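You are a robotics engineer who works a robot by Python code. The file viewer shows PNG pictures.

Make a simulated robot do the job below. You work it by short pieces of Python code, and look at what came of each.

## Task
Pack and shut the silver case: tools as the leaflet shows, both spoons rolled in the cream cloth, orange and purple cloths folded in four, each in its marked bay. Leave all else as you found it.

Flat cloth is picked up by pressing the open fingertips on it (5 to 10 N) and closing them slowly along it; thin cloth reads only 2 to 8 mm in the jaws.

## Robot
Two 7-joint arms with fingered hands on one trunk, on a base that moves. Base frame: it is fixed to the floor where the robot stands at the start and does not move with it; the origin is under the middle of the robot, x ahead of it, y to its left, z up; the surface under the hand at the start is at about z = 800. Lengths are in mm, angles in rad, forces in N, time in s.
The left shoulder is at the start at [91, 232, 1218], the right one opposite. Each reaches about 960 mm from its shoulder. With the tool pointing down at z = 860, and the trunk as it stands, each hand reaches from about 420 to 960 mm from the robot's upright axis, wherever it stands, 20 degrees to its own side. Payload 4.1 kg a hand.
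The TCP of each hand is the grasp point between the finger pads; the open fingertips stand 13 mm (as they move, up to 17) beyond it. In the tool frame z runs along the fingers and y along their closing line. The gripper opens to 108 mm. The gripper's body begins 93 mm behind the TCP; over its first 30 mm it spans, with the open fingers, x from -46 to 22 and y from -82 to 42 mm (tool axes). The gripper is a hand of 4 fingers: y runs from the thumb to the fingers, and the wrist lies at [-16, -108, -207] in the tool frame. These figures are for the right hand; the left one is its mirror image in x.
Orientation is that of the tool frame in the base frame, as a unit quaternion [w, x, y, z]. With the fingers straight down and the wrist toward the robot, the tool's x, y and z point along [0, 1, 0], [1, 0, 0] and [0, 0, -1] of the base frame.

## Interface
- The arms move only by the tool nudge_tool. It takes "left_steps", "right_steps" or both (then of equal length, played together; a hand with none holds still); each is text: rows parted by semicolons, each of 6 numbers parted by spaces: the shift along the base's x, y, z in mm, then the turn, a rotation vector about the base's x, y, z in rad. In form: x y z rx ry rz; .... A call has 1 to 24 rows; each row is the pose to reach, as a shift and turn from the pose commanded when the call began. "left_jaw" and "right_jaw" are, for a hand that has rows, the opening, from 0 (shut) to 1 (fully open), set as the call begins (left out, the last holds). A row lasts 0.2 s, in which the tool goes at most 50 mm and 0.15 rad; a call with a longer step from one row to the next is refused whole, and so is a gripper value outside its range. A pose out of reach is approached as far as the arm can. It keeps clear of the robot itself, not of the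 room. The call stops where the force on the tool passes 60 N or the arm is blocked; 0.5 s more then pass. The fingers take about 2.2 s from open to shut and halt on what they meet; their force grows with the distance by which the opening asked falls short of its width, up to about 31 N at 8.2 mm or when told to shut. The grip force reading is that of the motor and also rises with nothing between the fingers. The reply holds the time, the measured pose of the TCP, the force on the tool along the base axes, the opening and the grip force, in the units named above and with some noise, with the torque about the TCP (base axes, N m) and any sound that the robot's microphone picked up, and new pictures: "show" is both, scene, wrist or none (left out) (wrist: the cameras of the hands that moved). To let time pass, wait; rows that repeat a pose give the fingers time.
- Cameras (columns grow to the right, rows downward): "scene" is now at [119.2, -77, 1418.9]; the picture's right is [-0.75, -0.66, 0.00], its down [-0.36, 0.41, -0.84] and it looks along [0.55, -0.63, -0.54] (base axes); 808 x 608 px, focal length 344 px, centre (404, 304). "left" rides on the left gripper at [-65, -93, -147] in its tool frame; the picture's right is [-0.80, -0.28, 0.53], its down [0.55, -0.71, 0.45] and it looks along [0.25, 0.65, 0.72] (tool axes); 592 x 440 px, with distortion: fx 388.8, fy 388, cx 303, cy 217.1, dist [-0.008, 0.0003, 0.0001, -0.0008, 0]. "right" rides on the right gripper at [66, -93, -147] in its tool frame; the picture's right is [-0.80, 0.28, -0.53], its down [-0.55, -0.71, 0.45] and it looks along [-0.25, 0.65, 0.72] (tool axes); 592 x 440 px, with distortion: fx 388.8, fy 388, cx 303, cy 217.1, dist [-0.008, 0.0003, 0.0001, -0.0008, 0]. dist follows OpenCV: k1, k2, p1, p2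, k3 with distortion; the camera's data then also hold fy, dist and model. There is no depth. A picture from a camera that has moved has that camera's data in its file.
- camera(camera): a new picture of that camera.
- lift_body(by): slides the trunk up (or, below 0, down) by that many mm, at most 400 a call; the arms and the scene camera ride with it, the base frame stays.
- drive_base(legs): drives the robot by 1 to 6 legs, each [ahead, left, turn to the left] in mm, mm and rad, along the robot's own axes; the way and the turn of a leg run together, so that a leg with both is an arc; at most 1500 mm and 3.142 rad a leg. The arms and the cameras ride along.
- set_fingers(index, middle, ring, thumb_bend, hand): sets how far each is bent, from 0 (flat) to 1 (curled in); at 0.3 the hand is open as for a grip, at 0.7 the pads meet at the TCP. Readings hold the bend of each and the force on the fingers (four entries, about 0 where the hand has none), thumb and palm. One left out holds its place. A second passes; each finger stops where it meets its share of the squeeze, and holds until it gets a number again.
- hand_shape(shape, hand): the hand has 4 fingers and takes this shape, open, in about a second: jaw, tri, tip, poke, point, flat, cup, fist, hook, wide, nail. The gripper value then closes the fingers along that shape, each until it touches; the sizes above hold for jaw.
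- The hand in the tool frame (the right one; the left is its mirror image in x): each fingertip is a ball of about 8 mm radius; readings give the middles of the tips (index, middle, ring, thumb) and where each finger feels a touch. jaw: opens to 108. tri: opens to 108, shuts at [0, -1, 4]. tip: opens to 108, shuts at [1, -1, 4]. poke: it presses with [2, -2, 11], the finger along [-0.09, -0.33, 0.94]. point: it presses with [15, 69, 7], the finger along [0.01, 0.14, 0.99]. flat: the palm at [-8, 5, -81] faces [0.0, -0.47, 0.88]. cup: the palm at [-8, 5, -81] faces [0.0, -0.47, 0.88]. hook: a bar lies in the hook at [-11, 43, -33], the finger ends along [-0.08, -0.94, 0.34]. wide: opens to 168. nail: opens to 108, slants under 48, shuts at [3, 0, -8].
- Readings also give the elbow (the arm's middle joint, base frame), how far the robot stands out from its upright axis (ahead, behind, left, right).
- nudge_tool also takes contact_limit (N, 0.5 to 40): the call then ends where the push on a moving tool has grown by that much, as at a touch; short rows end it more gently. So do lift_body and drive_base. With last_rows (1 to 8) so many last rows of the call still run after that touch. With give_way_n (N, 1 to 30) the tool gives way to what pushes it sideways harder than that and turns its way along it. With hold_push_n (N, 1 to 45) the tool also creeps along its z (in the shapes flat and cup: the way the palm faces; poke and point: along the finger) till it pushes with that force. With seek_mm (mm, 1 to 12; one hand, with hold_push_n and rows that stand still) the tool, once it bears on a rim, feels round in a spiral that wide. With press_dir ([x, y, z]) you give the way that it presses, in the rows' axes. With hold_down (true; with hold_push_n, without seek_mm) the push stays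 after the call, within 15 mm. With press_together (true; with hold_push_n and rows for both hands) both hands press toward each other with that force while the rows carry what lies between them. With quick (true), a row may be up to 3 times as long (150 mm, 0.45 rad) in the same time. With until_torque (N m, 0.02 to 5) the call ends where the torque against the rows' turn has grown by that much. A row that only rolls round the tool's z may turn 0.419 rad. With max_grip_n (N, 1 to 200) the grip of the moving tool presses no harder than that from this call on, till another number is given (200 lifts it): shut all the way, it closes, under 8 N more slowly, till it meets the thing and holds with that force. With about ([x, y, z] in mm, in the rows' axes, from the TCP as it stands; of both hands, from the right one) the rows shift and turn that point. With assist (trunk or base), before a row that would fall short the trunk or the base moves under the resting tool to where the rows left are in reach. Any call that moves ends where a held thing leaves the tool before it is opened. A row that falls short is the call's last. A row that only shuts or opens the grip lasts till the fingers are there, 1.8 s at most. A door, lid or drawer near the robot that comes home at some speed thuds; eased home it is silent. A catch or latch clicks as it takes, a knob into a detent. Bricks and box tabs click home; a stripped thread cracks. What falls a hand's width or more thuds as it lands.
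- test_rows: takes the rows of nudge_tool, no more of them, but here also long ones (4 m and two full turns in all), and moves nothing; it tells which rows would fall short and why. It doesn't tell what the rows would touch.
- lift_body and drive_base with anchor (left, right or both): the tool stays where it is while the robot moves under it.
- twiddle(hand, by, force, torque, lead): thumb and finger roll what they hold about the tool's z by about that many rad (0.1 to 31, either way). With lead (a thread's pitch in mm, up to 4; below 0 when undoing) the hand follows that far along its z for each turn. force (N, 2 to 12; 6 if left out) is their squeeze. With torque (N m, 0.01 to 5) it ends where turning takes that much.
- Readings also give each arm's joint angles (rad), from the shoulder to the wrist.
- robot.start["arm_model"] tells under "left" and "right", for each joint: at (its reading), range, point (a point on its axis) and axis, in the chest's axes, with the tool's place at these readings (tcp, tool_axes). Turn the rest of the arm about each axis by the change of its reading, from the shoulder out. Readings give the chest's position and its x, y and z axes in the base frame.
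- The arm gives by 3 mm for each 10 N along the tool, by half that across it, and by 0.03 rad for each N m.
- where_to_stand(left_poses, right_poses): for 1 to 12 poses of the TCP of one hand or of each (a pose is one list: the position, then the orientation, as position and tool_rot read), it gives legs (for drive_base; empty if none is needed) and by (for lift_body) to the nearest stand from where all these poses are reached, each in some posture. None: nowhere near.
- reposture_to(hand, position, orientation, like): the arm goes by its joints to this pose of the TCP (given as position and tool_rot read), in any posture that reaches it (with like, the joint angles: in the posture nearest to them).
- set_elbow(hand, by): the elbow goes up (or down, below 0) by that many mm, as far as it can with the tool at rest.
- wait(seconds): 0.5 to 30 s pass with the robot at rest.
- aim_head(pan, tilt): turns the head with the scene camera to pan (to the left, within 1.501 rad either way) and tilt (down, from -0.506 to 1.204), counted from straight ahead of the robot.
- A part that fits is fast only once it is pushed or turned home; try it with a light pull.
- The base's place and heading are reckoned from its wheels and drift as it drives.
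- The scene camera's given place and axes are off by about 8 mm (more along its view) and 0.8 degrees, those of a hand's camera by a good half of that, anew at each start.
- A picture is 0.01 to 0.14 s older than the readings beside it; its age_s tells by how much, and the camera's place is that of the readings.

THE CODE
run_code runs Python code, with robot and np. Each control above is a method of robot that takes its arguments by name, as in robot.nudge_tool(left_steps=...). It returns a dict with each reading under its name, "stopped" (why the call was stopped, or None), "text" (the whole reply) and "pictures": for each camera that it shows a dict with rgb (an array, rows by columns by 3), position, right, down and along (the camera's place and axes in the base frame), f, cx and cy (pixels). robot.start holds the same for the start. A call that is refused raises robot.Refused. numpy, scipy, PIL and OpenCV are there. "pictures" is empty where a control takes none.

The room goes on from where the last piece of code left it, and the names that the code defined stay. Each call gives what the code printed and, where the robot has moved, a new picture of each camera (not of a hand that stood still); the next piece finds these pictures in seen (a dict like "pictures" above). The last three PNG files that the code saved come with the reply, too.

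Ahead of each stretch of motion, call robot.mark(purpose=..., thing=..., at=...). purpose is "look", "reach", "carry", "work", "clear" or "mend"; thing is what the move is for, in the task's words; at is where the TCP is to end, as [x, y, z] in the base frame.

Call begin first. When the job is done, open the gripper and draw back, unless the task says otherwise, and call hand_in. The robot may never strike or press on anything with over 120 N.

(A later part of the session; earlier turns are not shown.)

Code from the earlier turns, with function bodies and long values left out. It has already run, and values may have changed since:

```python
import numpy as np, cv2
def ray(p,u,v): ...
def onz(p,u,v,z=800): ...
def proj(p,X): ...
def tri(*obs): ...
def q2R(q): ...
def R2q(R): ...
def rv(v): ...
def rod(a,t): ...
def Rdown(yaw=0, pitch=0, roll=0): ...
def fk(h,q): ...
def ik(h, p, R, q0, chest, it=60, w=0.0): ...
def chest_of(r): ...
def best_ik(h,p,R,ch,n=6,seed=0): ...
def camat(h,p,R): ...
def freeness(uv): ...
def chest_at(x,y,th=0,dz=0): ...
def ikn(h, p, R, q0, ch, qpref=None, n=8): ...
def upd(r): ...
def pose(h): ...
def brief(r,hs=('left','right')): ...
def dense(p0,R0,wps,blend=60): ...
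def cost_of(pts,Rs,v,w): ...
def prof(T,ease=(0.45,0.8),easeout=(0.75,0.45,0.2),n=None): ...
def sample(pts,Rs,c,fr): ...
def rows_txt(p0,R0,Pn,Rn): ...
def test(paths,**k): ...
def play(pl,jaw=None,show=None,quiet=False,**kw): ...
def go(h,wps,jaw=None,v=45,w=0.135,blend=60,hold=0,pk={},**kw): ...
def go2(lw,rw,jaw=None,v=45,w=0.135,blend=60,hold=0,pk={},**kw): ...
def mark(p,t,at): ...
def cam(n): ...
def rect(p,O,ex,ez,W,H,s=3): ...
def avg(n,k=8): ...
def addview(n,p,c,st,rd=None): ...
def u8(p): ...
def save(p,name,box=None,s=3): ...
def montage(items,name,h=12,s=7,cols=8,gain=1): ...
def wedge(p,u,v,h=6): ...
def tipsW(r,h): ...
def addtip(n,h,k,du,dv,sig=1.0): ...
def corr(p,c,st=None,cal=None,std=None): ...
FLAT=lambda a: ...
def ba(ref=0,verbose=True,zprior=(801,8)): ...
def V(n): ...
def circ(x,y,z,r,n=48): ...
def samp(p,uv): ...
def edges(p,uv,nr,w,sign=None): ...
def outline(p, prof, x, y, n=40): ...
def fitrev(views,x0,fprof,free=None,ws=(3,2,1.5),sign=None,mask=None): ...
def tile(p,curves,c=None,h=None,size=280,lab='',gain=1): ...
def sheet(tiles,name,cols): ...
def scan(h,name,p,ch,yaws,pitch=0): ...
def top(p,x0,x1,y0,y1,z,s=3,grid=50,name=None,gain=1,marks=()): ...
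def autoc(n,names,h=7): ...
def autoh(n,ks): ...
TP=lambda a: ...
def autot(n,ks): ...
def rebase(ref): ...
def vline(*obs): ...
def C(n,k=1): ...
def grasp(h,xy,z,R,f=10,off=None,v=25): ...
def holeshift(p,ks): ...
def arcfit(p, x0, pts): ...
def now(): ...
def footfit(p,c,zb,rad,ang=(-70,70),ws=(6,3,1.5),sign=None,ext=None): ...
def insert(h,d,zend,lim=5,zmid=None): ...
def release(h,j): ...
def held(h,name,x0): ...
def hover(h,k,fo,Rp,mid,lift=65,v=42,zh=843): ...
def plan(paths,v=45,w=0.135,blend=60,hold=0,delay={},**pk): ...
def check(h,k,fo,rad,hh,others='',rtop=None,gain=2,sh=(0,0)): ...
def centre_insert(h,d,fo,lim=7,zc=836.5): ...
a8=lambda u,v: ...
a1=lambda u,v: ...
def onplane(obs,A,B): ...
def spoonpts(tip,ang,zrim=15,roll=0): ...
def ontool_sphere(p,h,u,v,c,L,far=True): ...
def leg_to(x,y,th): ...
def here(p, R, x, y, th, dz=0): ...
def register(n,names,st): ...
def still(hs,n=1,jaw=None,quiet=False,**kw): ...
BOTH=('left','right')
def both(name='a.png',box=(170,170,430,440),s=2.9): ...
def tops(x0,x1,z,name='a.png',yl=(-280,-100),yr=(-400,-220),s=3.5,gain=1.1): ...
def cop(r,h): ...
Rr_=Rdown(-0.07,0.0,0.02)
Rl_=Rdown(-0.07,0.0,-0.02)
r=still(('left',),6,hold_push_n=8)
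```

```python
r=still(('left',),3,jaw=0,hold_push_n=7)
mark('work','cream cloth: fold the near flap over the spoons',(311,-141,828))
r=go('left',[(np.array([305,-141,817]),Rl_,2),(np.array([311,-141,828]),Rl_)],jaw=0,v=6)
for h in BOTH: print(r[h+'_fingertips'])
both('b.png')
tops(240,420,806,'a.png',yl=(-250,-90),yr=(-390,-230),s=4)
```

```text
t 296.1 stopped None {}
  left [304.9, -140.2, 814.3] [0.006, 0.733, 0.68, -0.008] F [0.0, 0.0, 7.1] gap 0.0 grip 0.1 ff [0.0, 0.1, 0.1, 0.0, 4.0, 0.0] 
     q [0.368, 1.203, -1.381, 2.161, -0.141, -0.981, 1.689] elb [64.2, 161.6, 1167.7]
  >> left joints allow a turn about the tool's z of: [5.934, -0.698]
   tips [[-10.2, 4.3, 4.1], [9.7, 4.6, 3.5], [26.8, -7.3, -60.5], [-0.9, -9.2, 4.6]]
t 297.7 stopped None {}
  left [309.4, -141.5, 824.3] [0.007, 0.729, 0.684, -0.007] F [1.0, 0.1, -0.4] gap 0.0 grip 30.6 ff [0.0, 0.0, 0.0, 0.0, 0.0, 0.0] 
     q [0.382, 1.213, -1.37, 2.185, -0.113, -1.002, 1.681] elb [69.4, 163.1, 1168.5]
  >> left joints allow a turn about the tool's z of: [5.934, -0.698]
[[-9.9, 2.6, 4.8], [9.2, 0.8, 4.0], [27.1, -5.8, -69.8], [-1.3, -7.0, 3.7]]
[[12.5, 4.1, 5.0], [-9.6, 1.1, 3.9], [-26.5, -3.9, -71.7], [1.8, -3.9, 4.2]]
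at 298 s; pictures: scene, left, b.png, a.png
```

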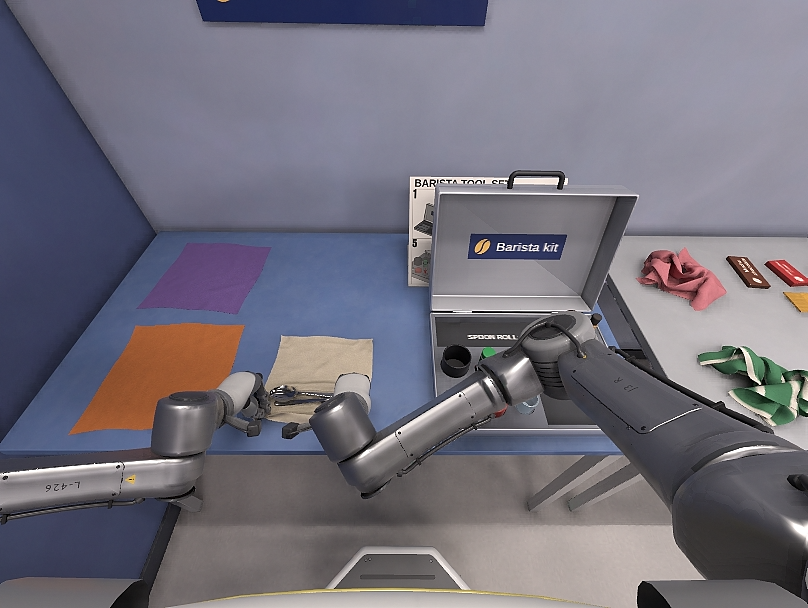

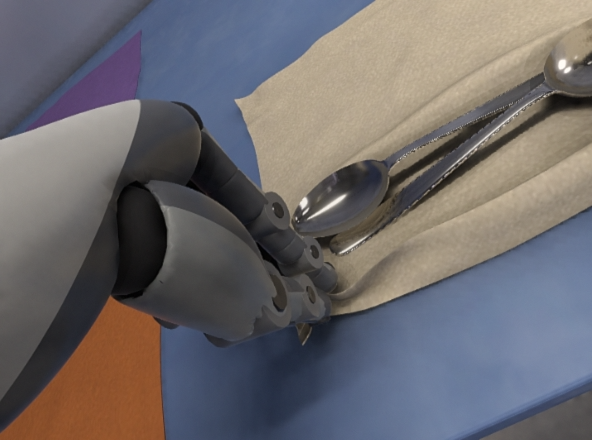

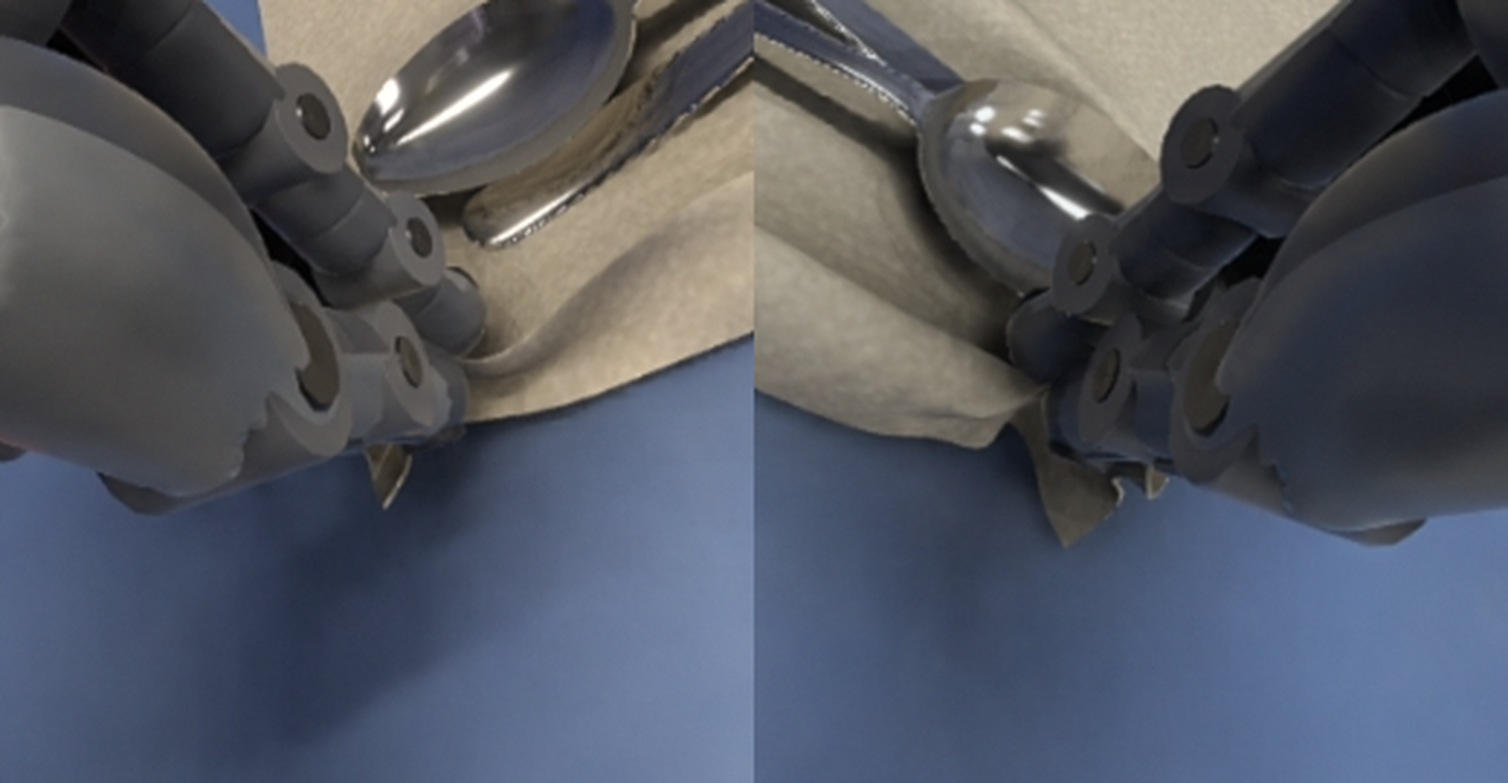

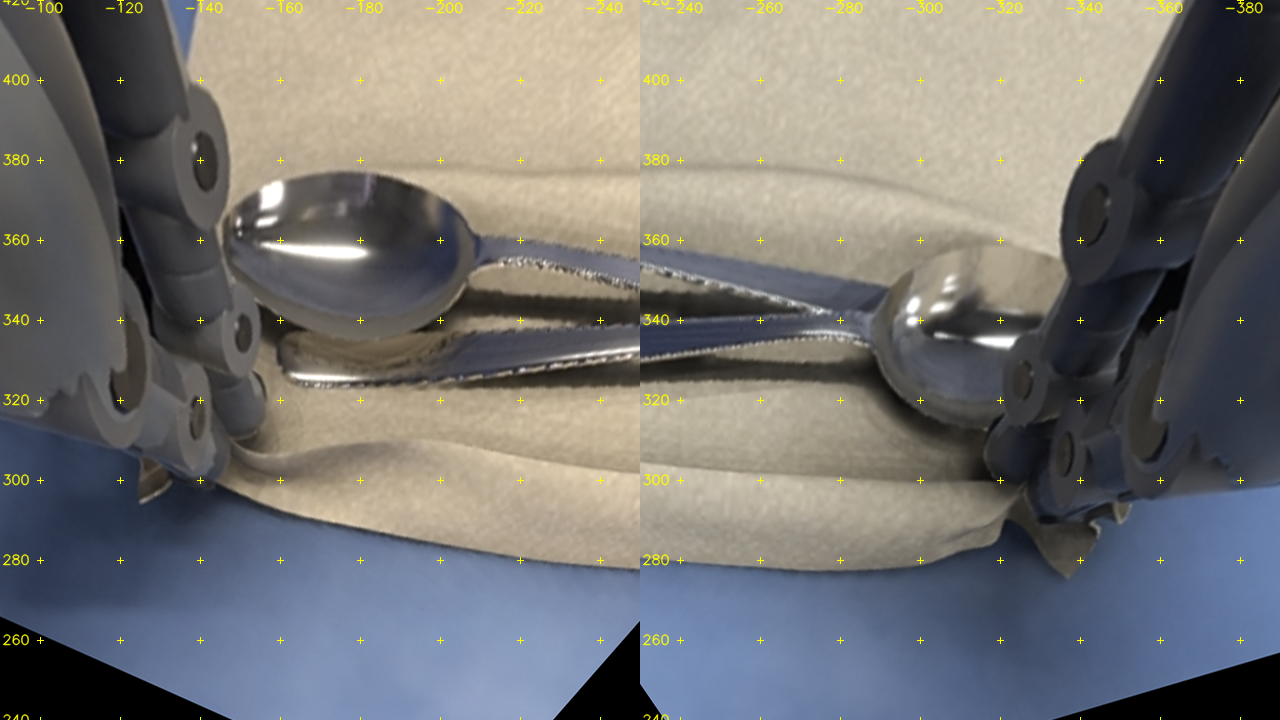

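```python
mark('work','cream cloth: fold the near flap over the spoons',(354,-143,832))
def RL(p): return Rdown(-0.07,p,-0.02)
def RR(p): return Rdown(-0.07,p,0.02)
lw=[(np.array([314,-141,838]),RL(-0.08),8),(np.array([334,-141.5,843]),RL(-0.2),10),(np.array([354,-142.5,833]),RL(-0.3))]
rw=[(np.array([299,-330,840]),RR(-0.08),8),(np.array([321,-331.5,845]),RR(-0.2),10),(np.array([343,-333,835]),RR(-0.3))]
t=test({'left':lw,'right':rw},v=10)
if 'every row' in t['text']:
    r=go2(lw,rw,v=10)
both('b.png')
tops(260,440,810,'a.png',yl=(-250,-90),yr=(-390,-230),s=4)
```

```text
9 rows; every row is in reach
t 300.0 stopped None {}
  left [354.3, -141.9, 832.5] [-0.103, 0.724, 0.673, -0.11] F [-1.2, -0.1, 0.5] gap 0.0 grip 30.8 ff [0.1, 0.0, 0.1, 0.1, 0.0, 0.1] 
     q [0.689, 1.192, -1.419, 2.105, 0.548, -0.993, 1.4] elb [140.2, 139.0, 1212.3]
  right [344.2, -334.2, 836.6] [-0.116, 0.722, 0.675, -0.094] F [-0.2, 0.9, -1.6] gap 0.0 grip 31.4 ff [0.1, 0.1, 0.1, 0.1, 0.1, 0.0] 
     q [1.075, 0.279, -1.618, 1.761, 0.663, -1.403, 1.862] elb [254.6, -685.1, 1136.1]
  >> left joints allow a turn about the tool's z of: [0.698, -0.873]
  >> right joints allow a turn about the tool's z of: [1.047, -1.222]
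at 300 s; pictures: scene, right, left, b.png, a.png
```

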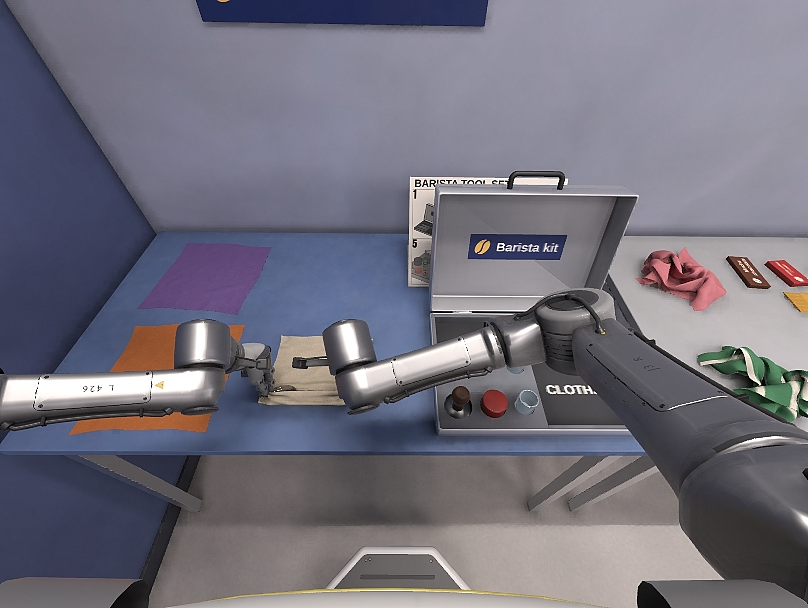

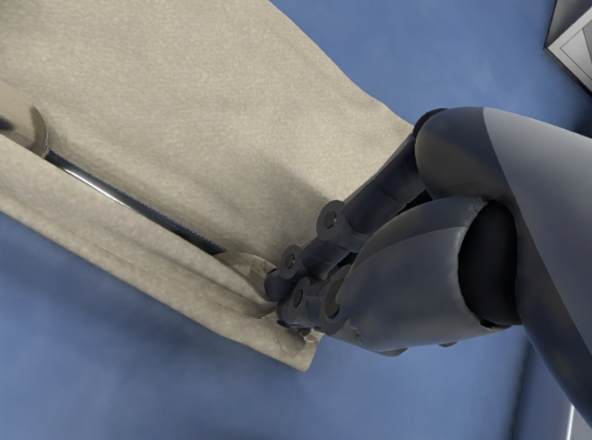

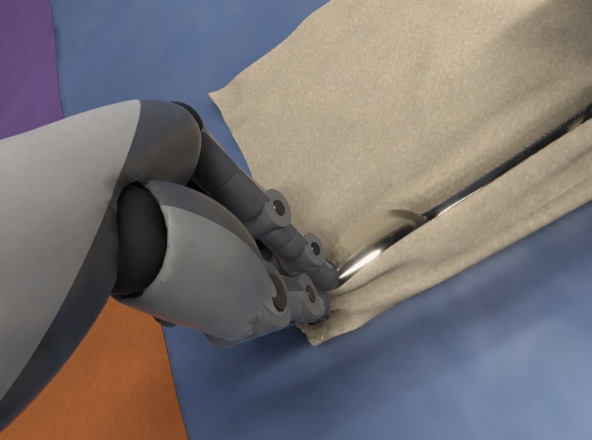

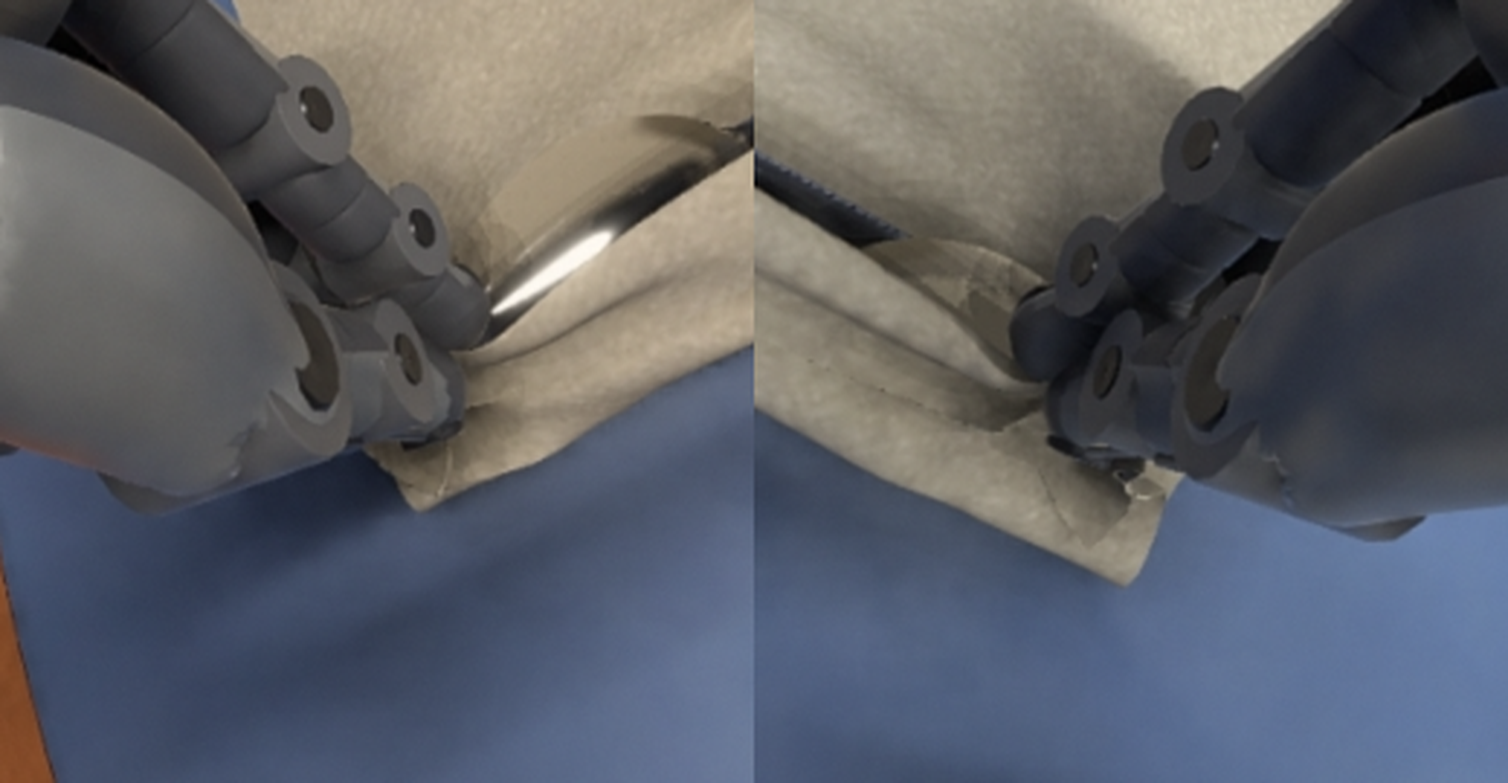

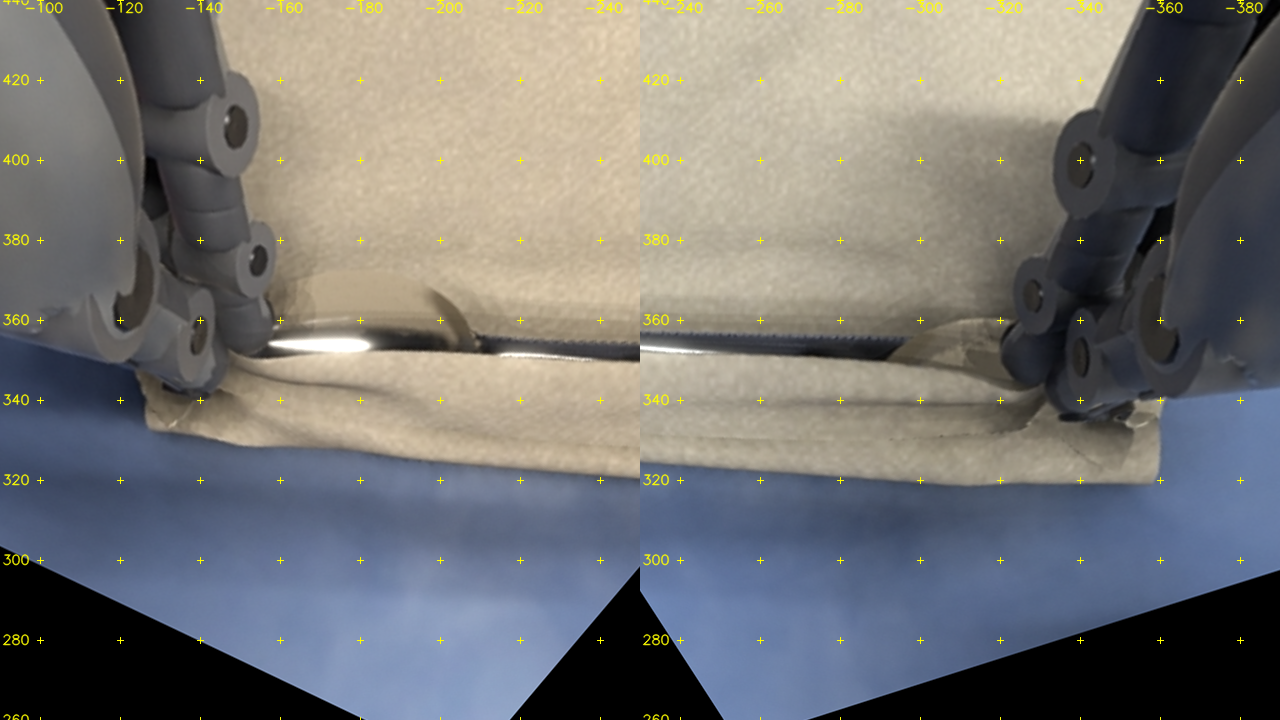

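```python
mark('work','cream cloth: fold the near flap over the spoons',(362,-143,831))
r=go2([(np.array([362,-143,831]),RL(-0.15))],[(np.array([351,-334.5,834]),RR(-0.15))],v=10,quiet=True)
mark('clear','cream cloth',(380,-144,836))
r=go2([(np.array([378,-144,835]),RL(-0.05))],[(np.array([367,-335.5,838]),RR(-0.05))],jaw=(0.22,0.22),v=6)
both('b.png')
tops(280,460,810,'a.png',yl=(-250,-90),yr=(-390,-230),s=4)
```

```text
t 302.8 stopped None {}
  left [376.4, -145.3, 836.3] [-0.011, 0.73, 0.682, -0.024] F [1.0, -0.2, -0.5] gap 25.3 grip 0.1 ff [0.0, 0.0, 0.1, 0.0, 0.0, 0.0] 
     q [0.548, 1.18, -1.358, 2.094, 0.145, -0.962, 1.564] elb [114.2, 147.3, 1183.3]
  right [367.6, -337.2, 837.9] [-0.026, 0.73, 0.683, -0.012] F [-0.5, 0.8, 0.5] gap 25.3 grip 0.0 ff [0.0, 0.0, 0.0, 0.0, 0.0, 0.0] 
     q [1.075, 0.269, -1.714, 1.766, 0.4, -1.454, 1.979] elb [252.3, -681.4, 1134.2]
  >> left joints allow a turn about the tool's z of: [6.109, -0.873]
  >> right joints allow a turn about the tool's z of: [1.047, -4.712]
at 303 s; pictures: scene, right, left, b.png, a.png
```

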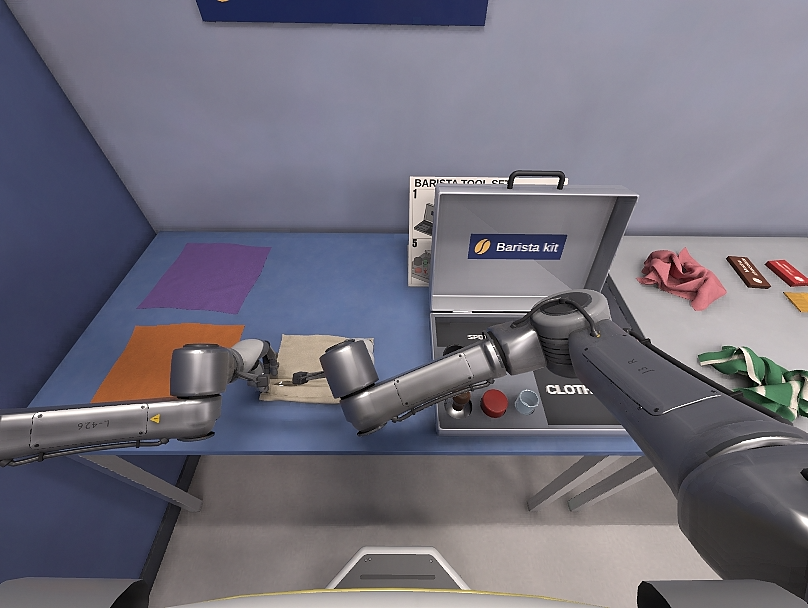

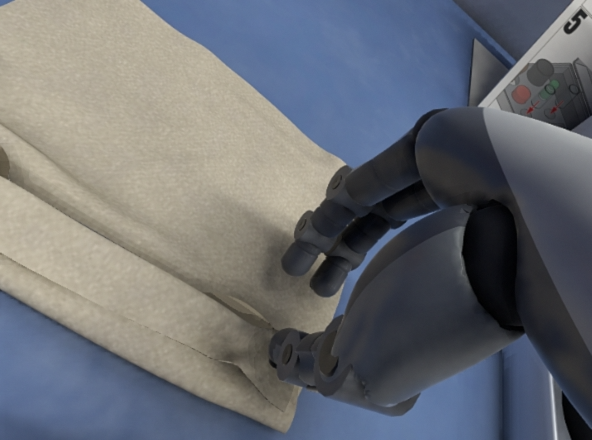

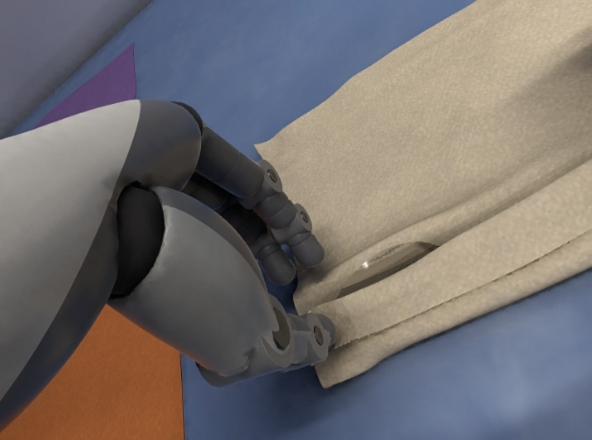

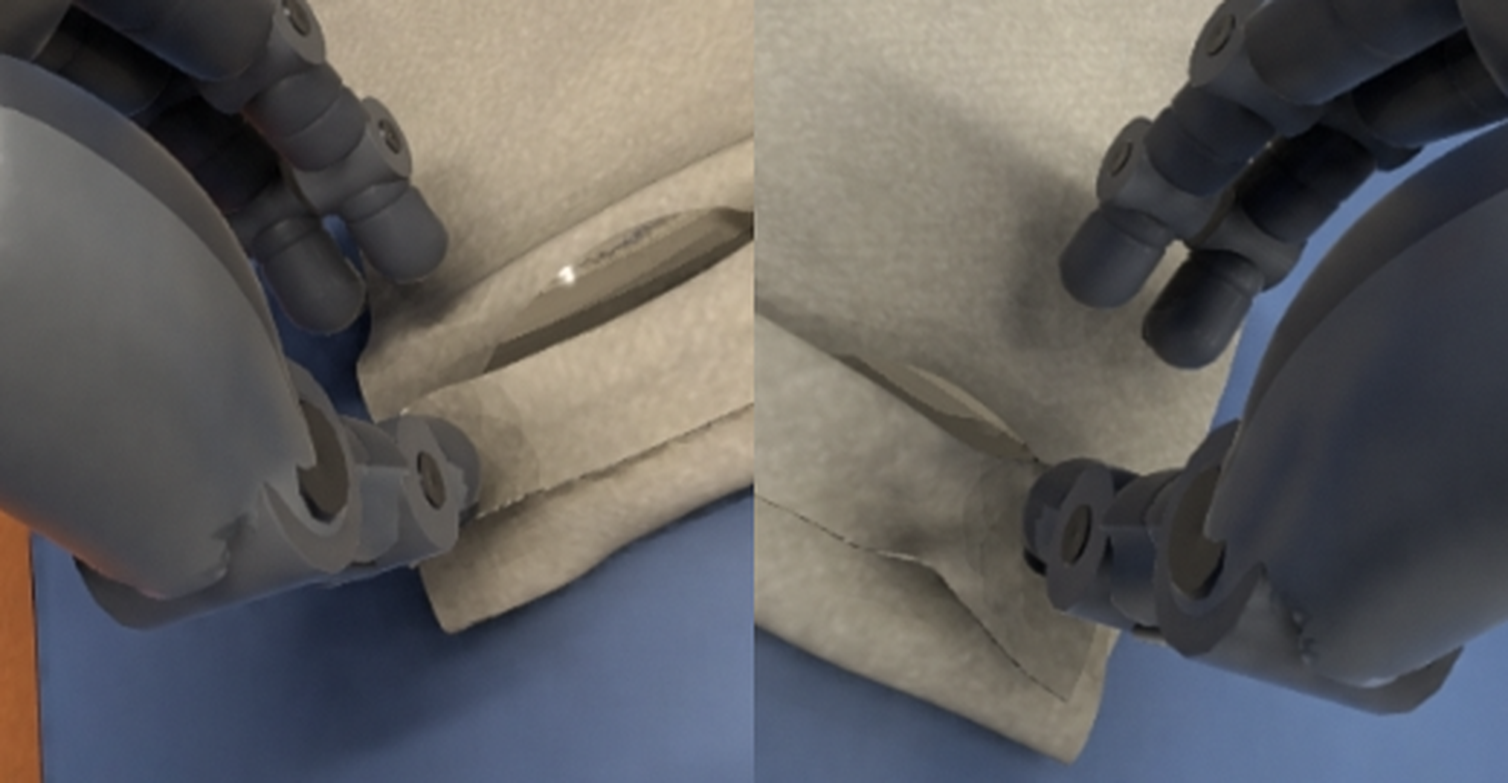

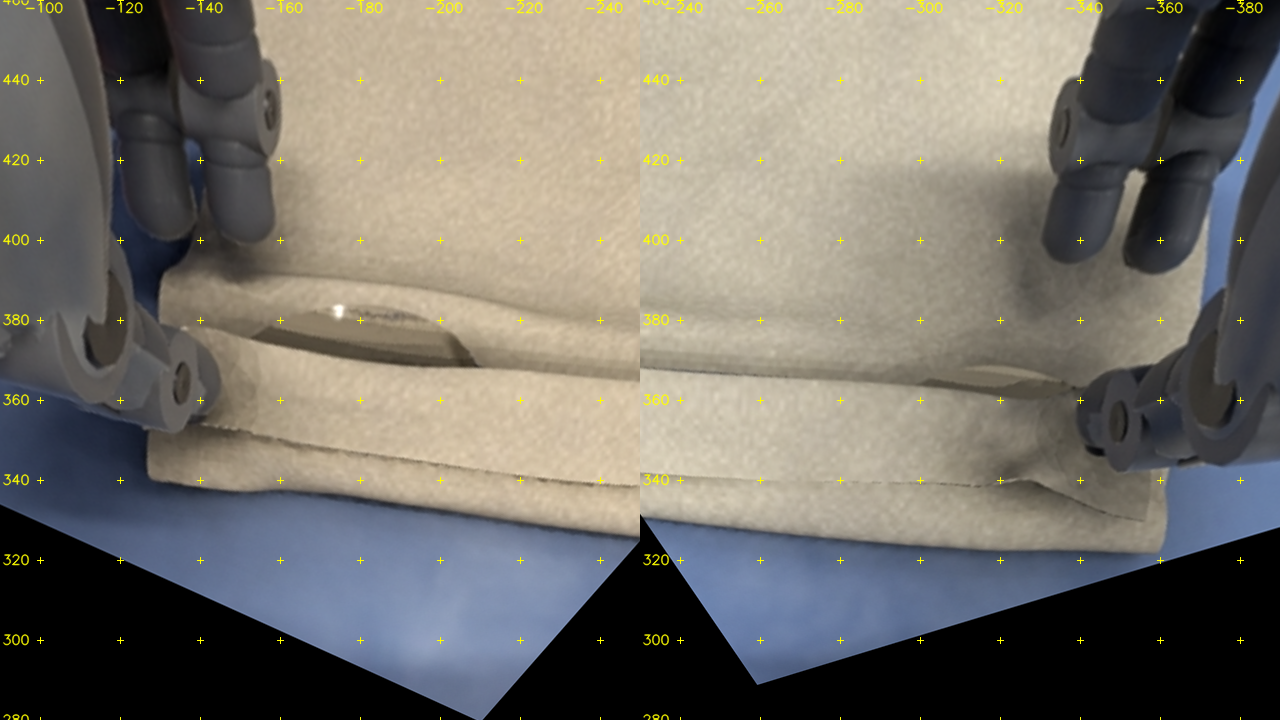

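```python
mark('work','cream cloth: smooth the flap',(425,-148,834))
r=go2([(np.array([395,-146,833]),RL(0.0),5),(np.array([425,-148,833]),RL(0.0))],[(np.array([385,-338,835]),RR(0.0),5),(np.array([415,-340,834]),RR(0.0))],v=12)
both('b.png')
tops(300,540,810,'a.png',yl=(-270,-90),yr=(-400,-220),s=3.5)
```

```text
t 304.7 stopped None {}
  left [424.0, -148.2, 832.9] [0.005, 0.731, 0.682, -0.005] F [0.2, 0.3, -0.3] gap 25.3 grip 0.0 ff [0.0, 0.1, 0.0, 0.0, 0.0, 0.1] 
     q [0.599, 1.126, -1.353, 1.976, 0.152, -0.909, 1.548] elb [130.8, 132.9, 1172.4]
  right [414.9, -337.7, 832.9] [-0.006, 0.731, 0.683, 0.009] F [0.2, -0.8, 1.1] gap 25.3 grip 0.0 ff [0.1, 0.1, 0.1, 0.1, 0.0, 0.0] 
     q [1.086, 0.257, -1.707, 1.639, 0.365, -1.367, 1.943] elb [256.2, -676.8, 1139.6]
  >> left joints allow a turn about the tool's z of: [6.109, -0.873]
  >> right joints allow a turn about the tool's z of: [0.873, -2.793]
at 305 s; pictures: scene, right, left, b.png, a.png
```

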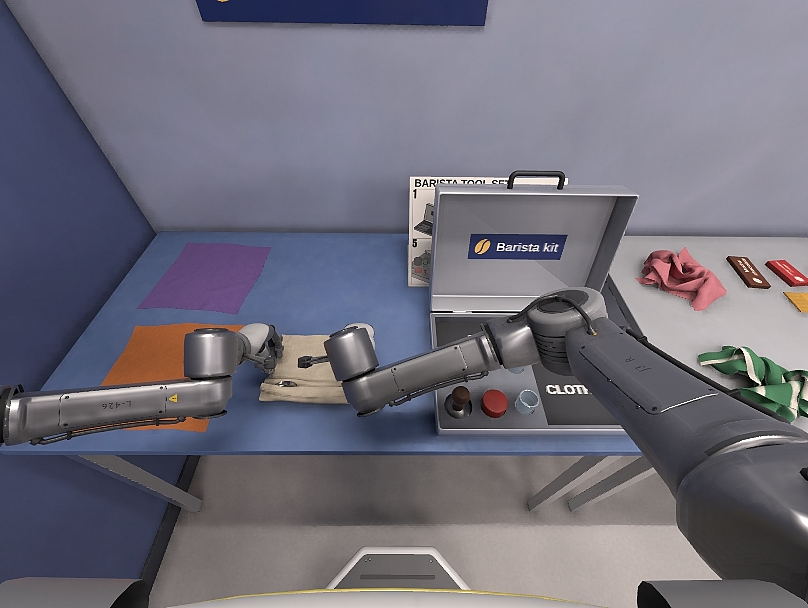

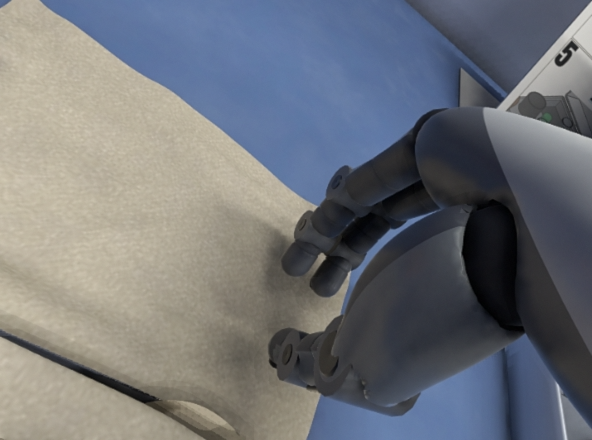

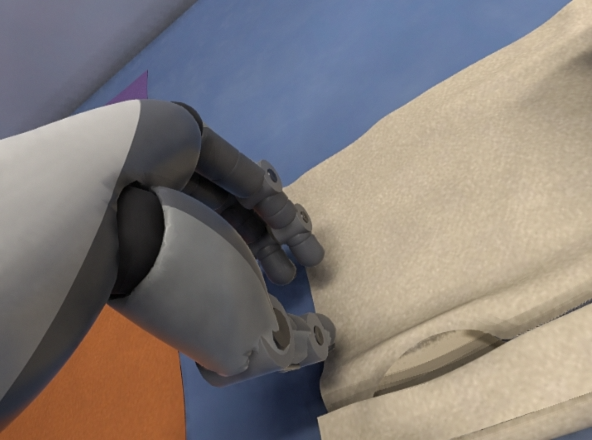

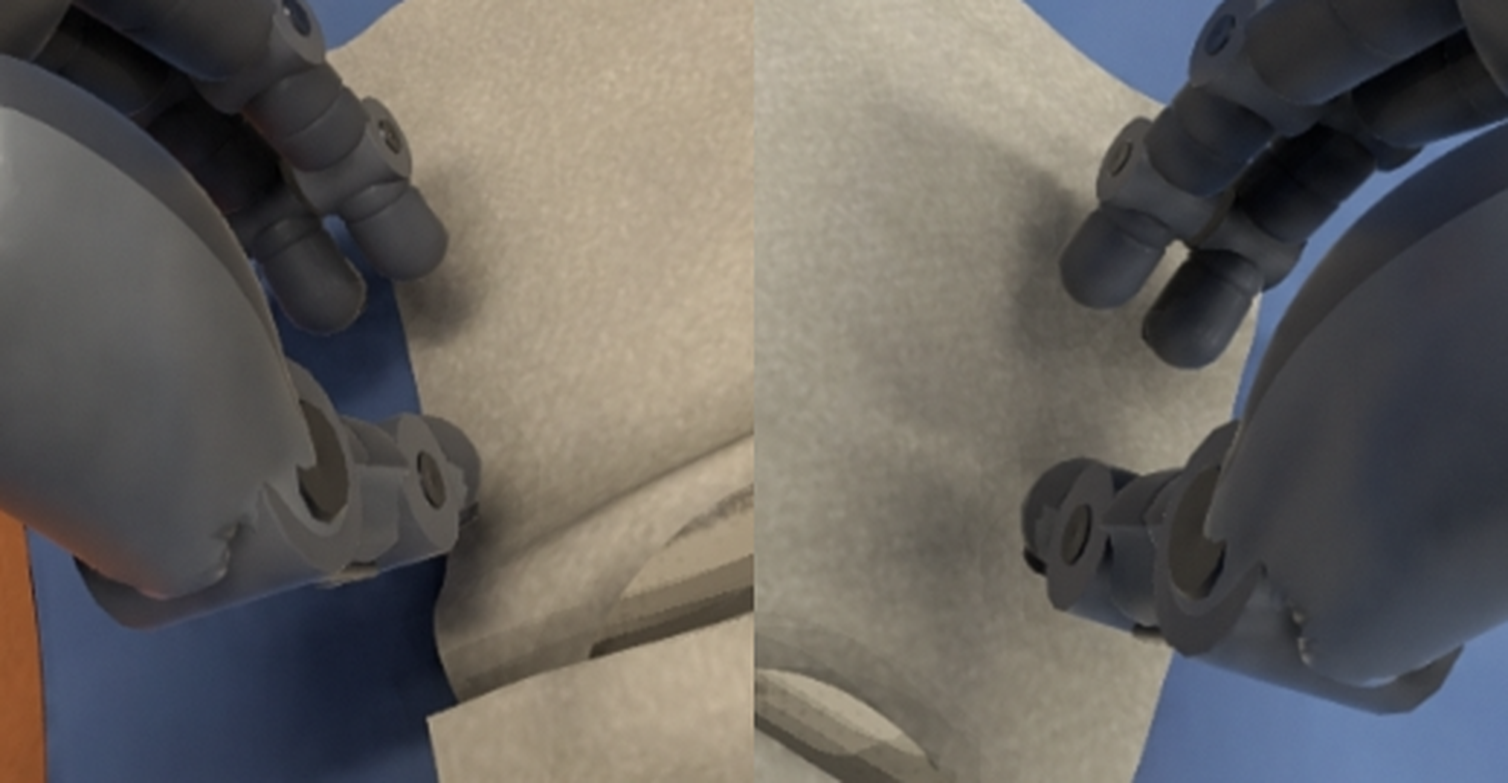

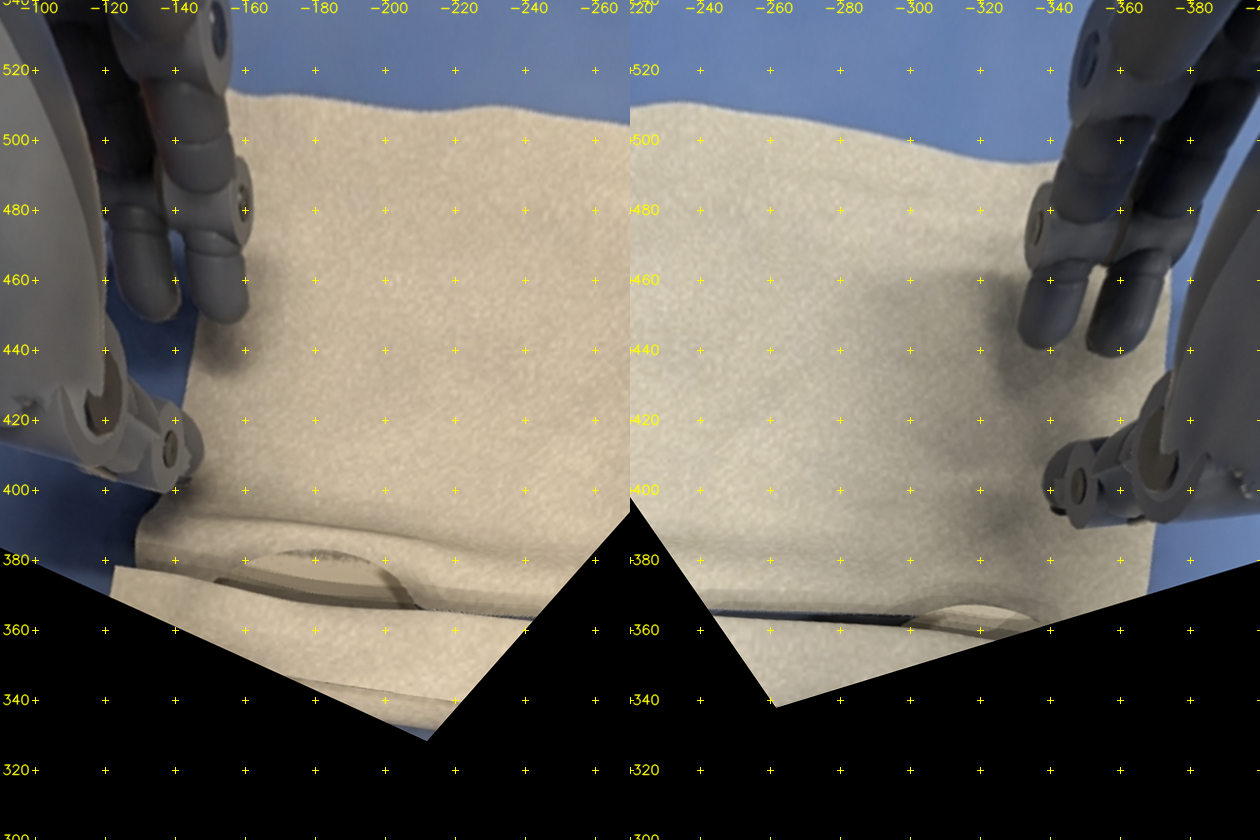

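```python
p=C('scene',4)
top(p,280,580,-420,-80,803,3,grid=20,name='b.png')
tops(380,560,803,'a.png',yl=(-270,-90),yr=(-400,-220),s=3.5)
```

```text
at 305 s; pictures: b.png, a.png
```

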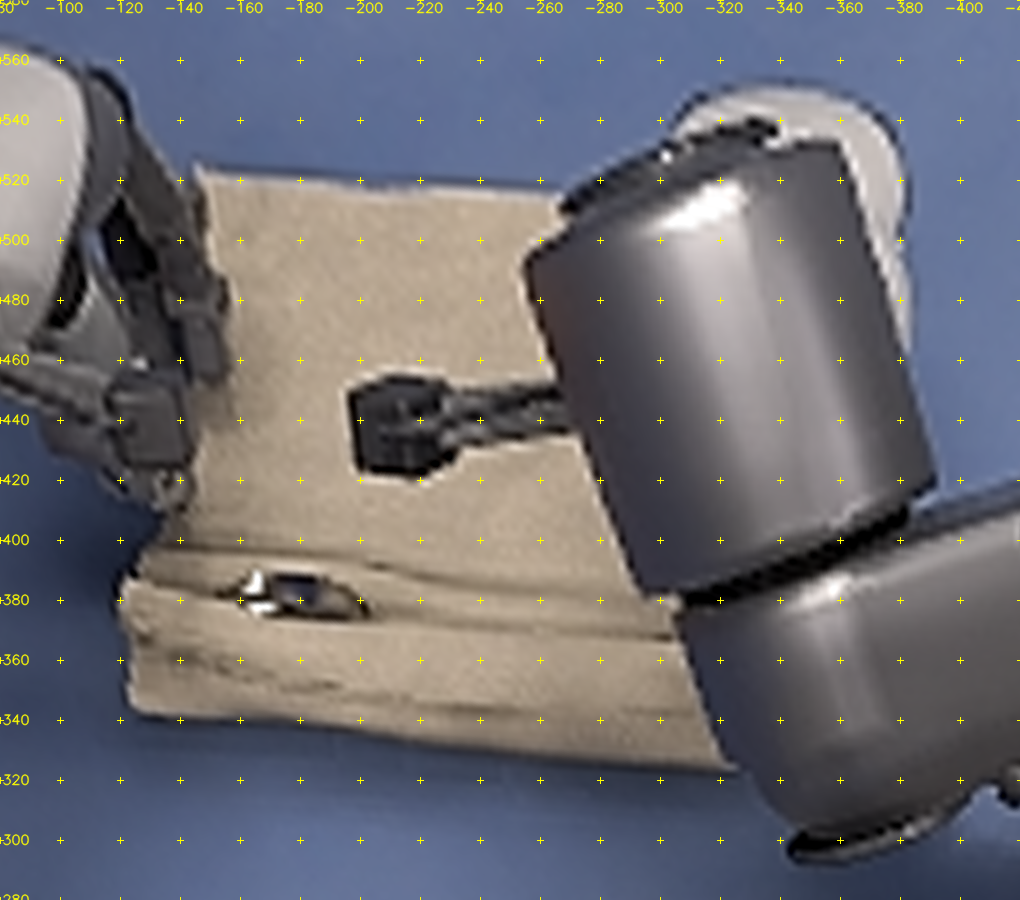

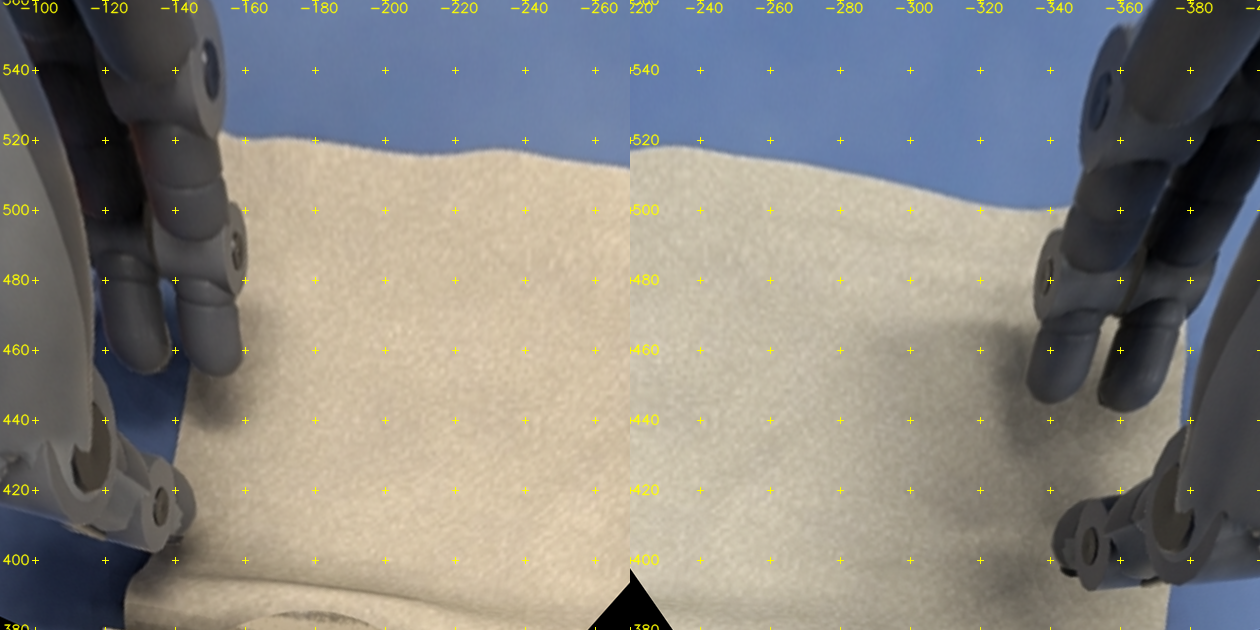

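```python
mark('reach','far edge of the cream cloth',(503,-166,815))
r=go2([(np.array([490,-164,836]),RL(-0.005),15),(np.array([503.5,-166,821]),RL(-0.005))],[(np.array([472,-357,836]),RR(-0.005),15),(np.array([484,-360,821]),RR(-0.005))],v=30)
tops(420,560,803,'a.png',yl=(-270,-110),yr=(-410,-250),s=4)
```

```text
t 306.4 stopped None {}
  left [504.5, -165.3, 821.6] [0.007, 0.732, 0.681, -0.011] F [-0.1, 0.0, -0.1] gap 25.3 grip 0.0 ff [0.0, 0.0, 0.1, 0.0, 0.0, 0.0] 
     q [0.716, 0.991, -1.349, 1.733, 0.304, -0.826, 1.44] elb [179.7, 89.4, 1161.7]
  right [483.5, -359.6, 821.5] [-0.009, 0.733, 0.68, 0.005] F [-1.1, 0.4, 0.3] gap 25.3 grip 0.1 ff [0.0, 0.0, 0.1, 0.1, 0.0, 0.1] 
     q [1.114, 0.26, -1.686, 1.438, 0.435, -1.187, 1.84] elb [261.5, -674.7, 1144.9]
  >> left joints allow a turn about the tool's z of: [2.618, -0.698]
  >> right joints allow a turn about the tool's z of: [0.873, -2.094]
at 306 s; pictures: scene, right, left, a.png
```

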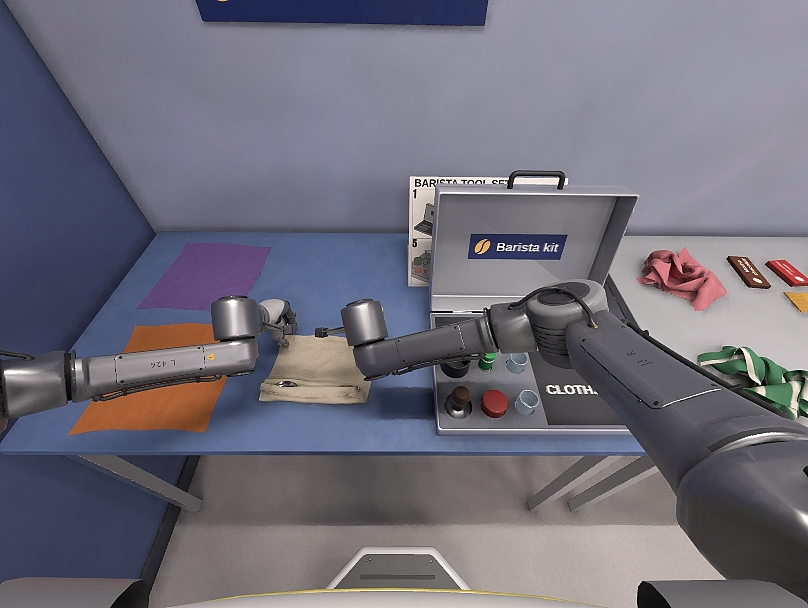

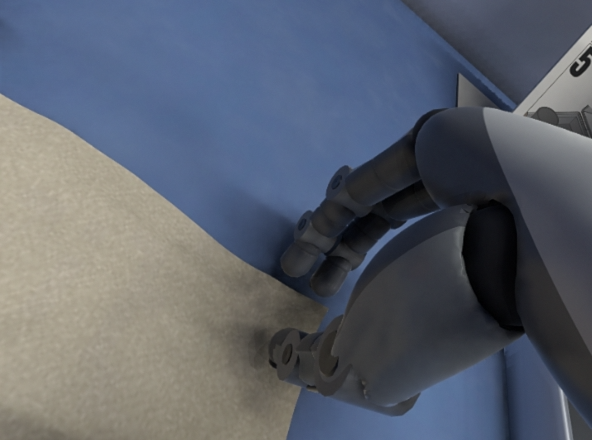

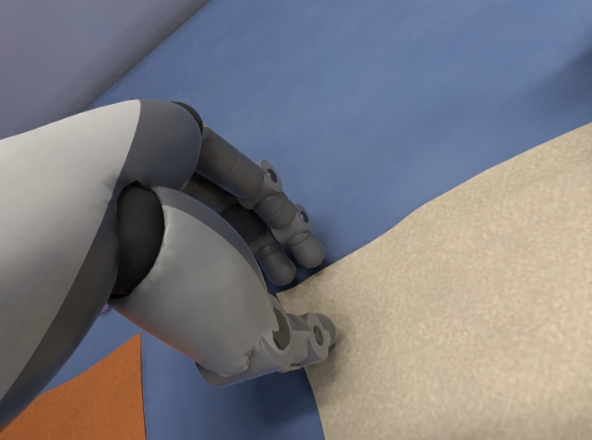

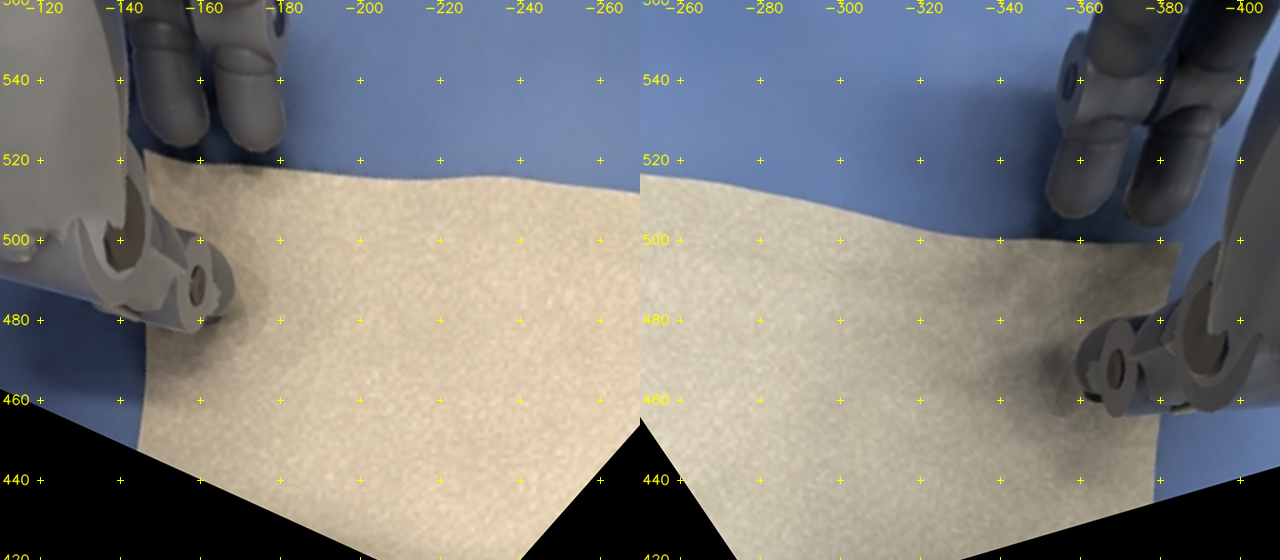

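```python
r=go2([(np.array([508.5,-166,817]),RL(-0.008))],[(np.array([489,-361,817]),RR(-0.008))],quiet=True)
r=still(BOTH,5,hold_push_n=8)
for h in BOTH: print(h,r[h+'_wrist_torque'],r.get(h+'_mean force'),cop(r,h))
```

```text
t 308.6 stopped None {}
  left [508.2, -167.7, 812.4] [0.003, 0.732, 0.682, -0.009] F [0.2, 0.4, 8.8] gap 25.3 grip 0.2 ff [0.0, 3.2, 0.0, 0.0, 2.7, 0.0] 
     q [0.728, 0.969, -1.37, 1.693, 0.302, -0.81, 1.442] elb [183.9, 85.5, 1159.2]
  right [492.1, -361.7, 811.0] [-0.008, 0.73, 0.683, 0.006] F [1.3, 0.4, 5.1] gap 22.6 grip 0.1 ff [5.5, 0.1, 0.0, 0.1, 0.0, 0.0] 
     q [1.101, 0.246, -1.689, 1.384, 0.426, -1.145, 1.822] elb [258.7, -671.5, 1146.3]
  >> left joints allow a turn about the tool's z of: [2.269, -0.698]
  >> right joints allow a turn about the tool's z of: [0.873, -1.92]
   tips [[-8.8, 18.4, 3.8], [9.9, 19.3, 4.2], [27.3, -7.6, -59.6], [0.3, -21.2, 2.8]]
   tips [[8.6, 16.8, 2.8], [-8.9, 14.2, 2.3], [-26.5, -7.0, -63.5], [0.4, -10.5, 1.2]]
left [0.04, 0.03, -0.03] [-0.4, 1.34, 6.13] (array([-3.7,  4. ]), array([0.2, 0.4, 8.8]))
right [0.04, -0.11, -0.01] [0.49, -0.29, 5.15] (array([18.5,  6.9]), array([1.3, 0.4, 5.1]))
at 309 s; pictures: scene, right, left
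```

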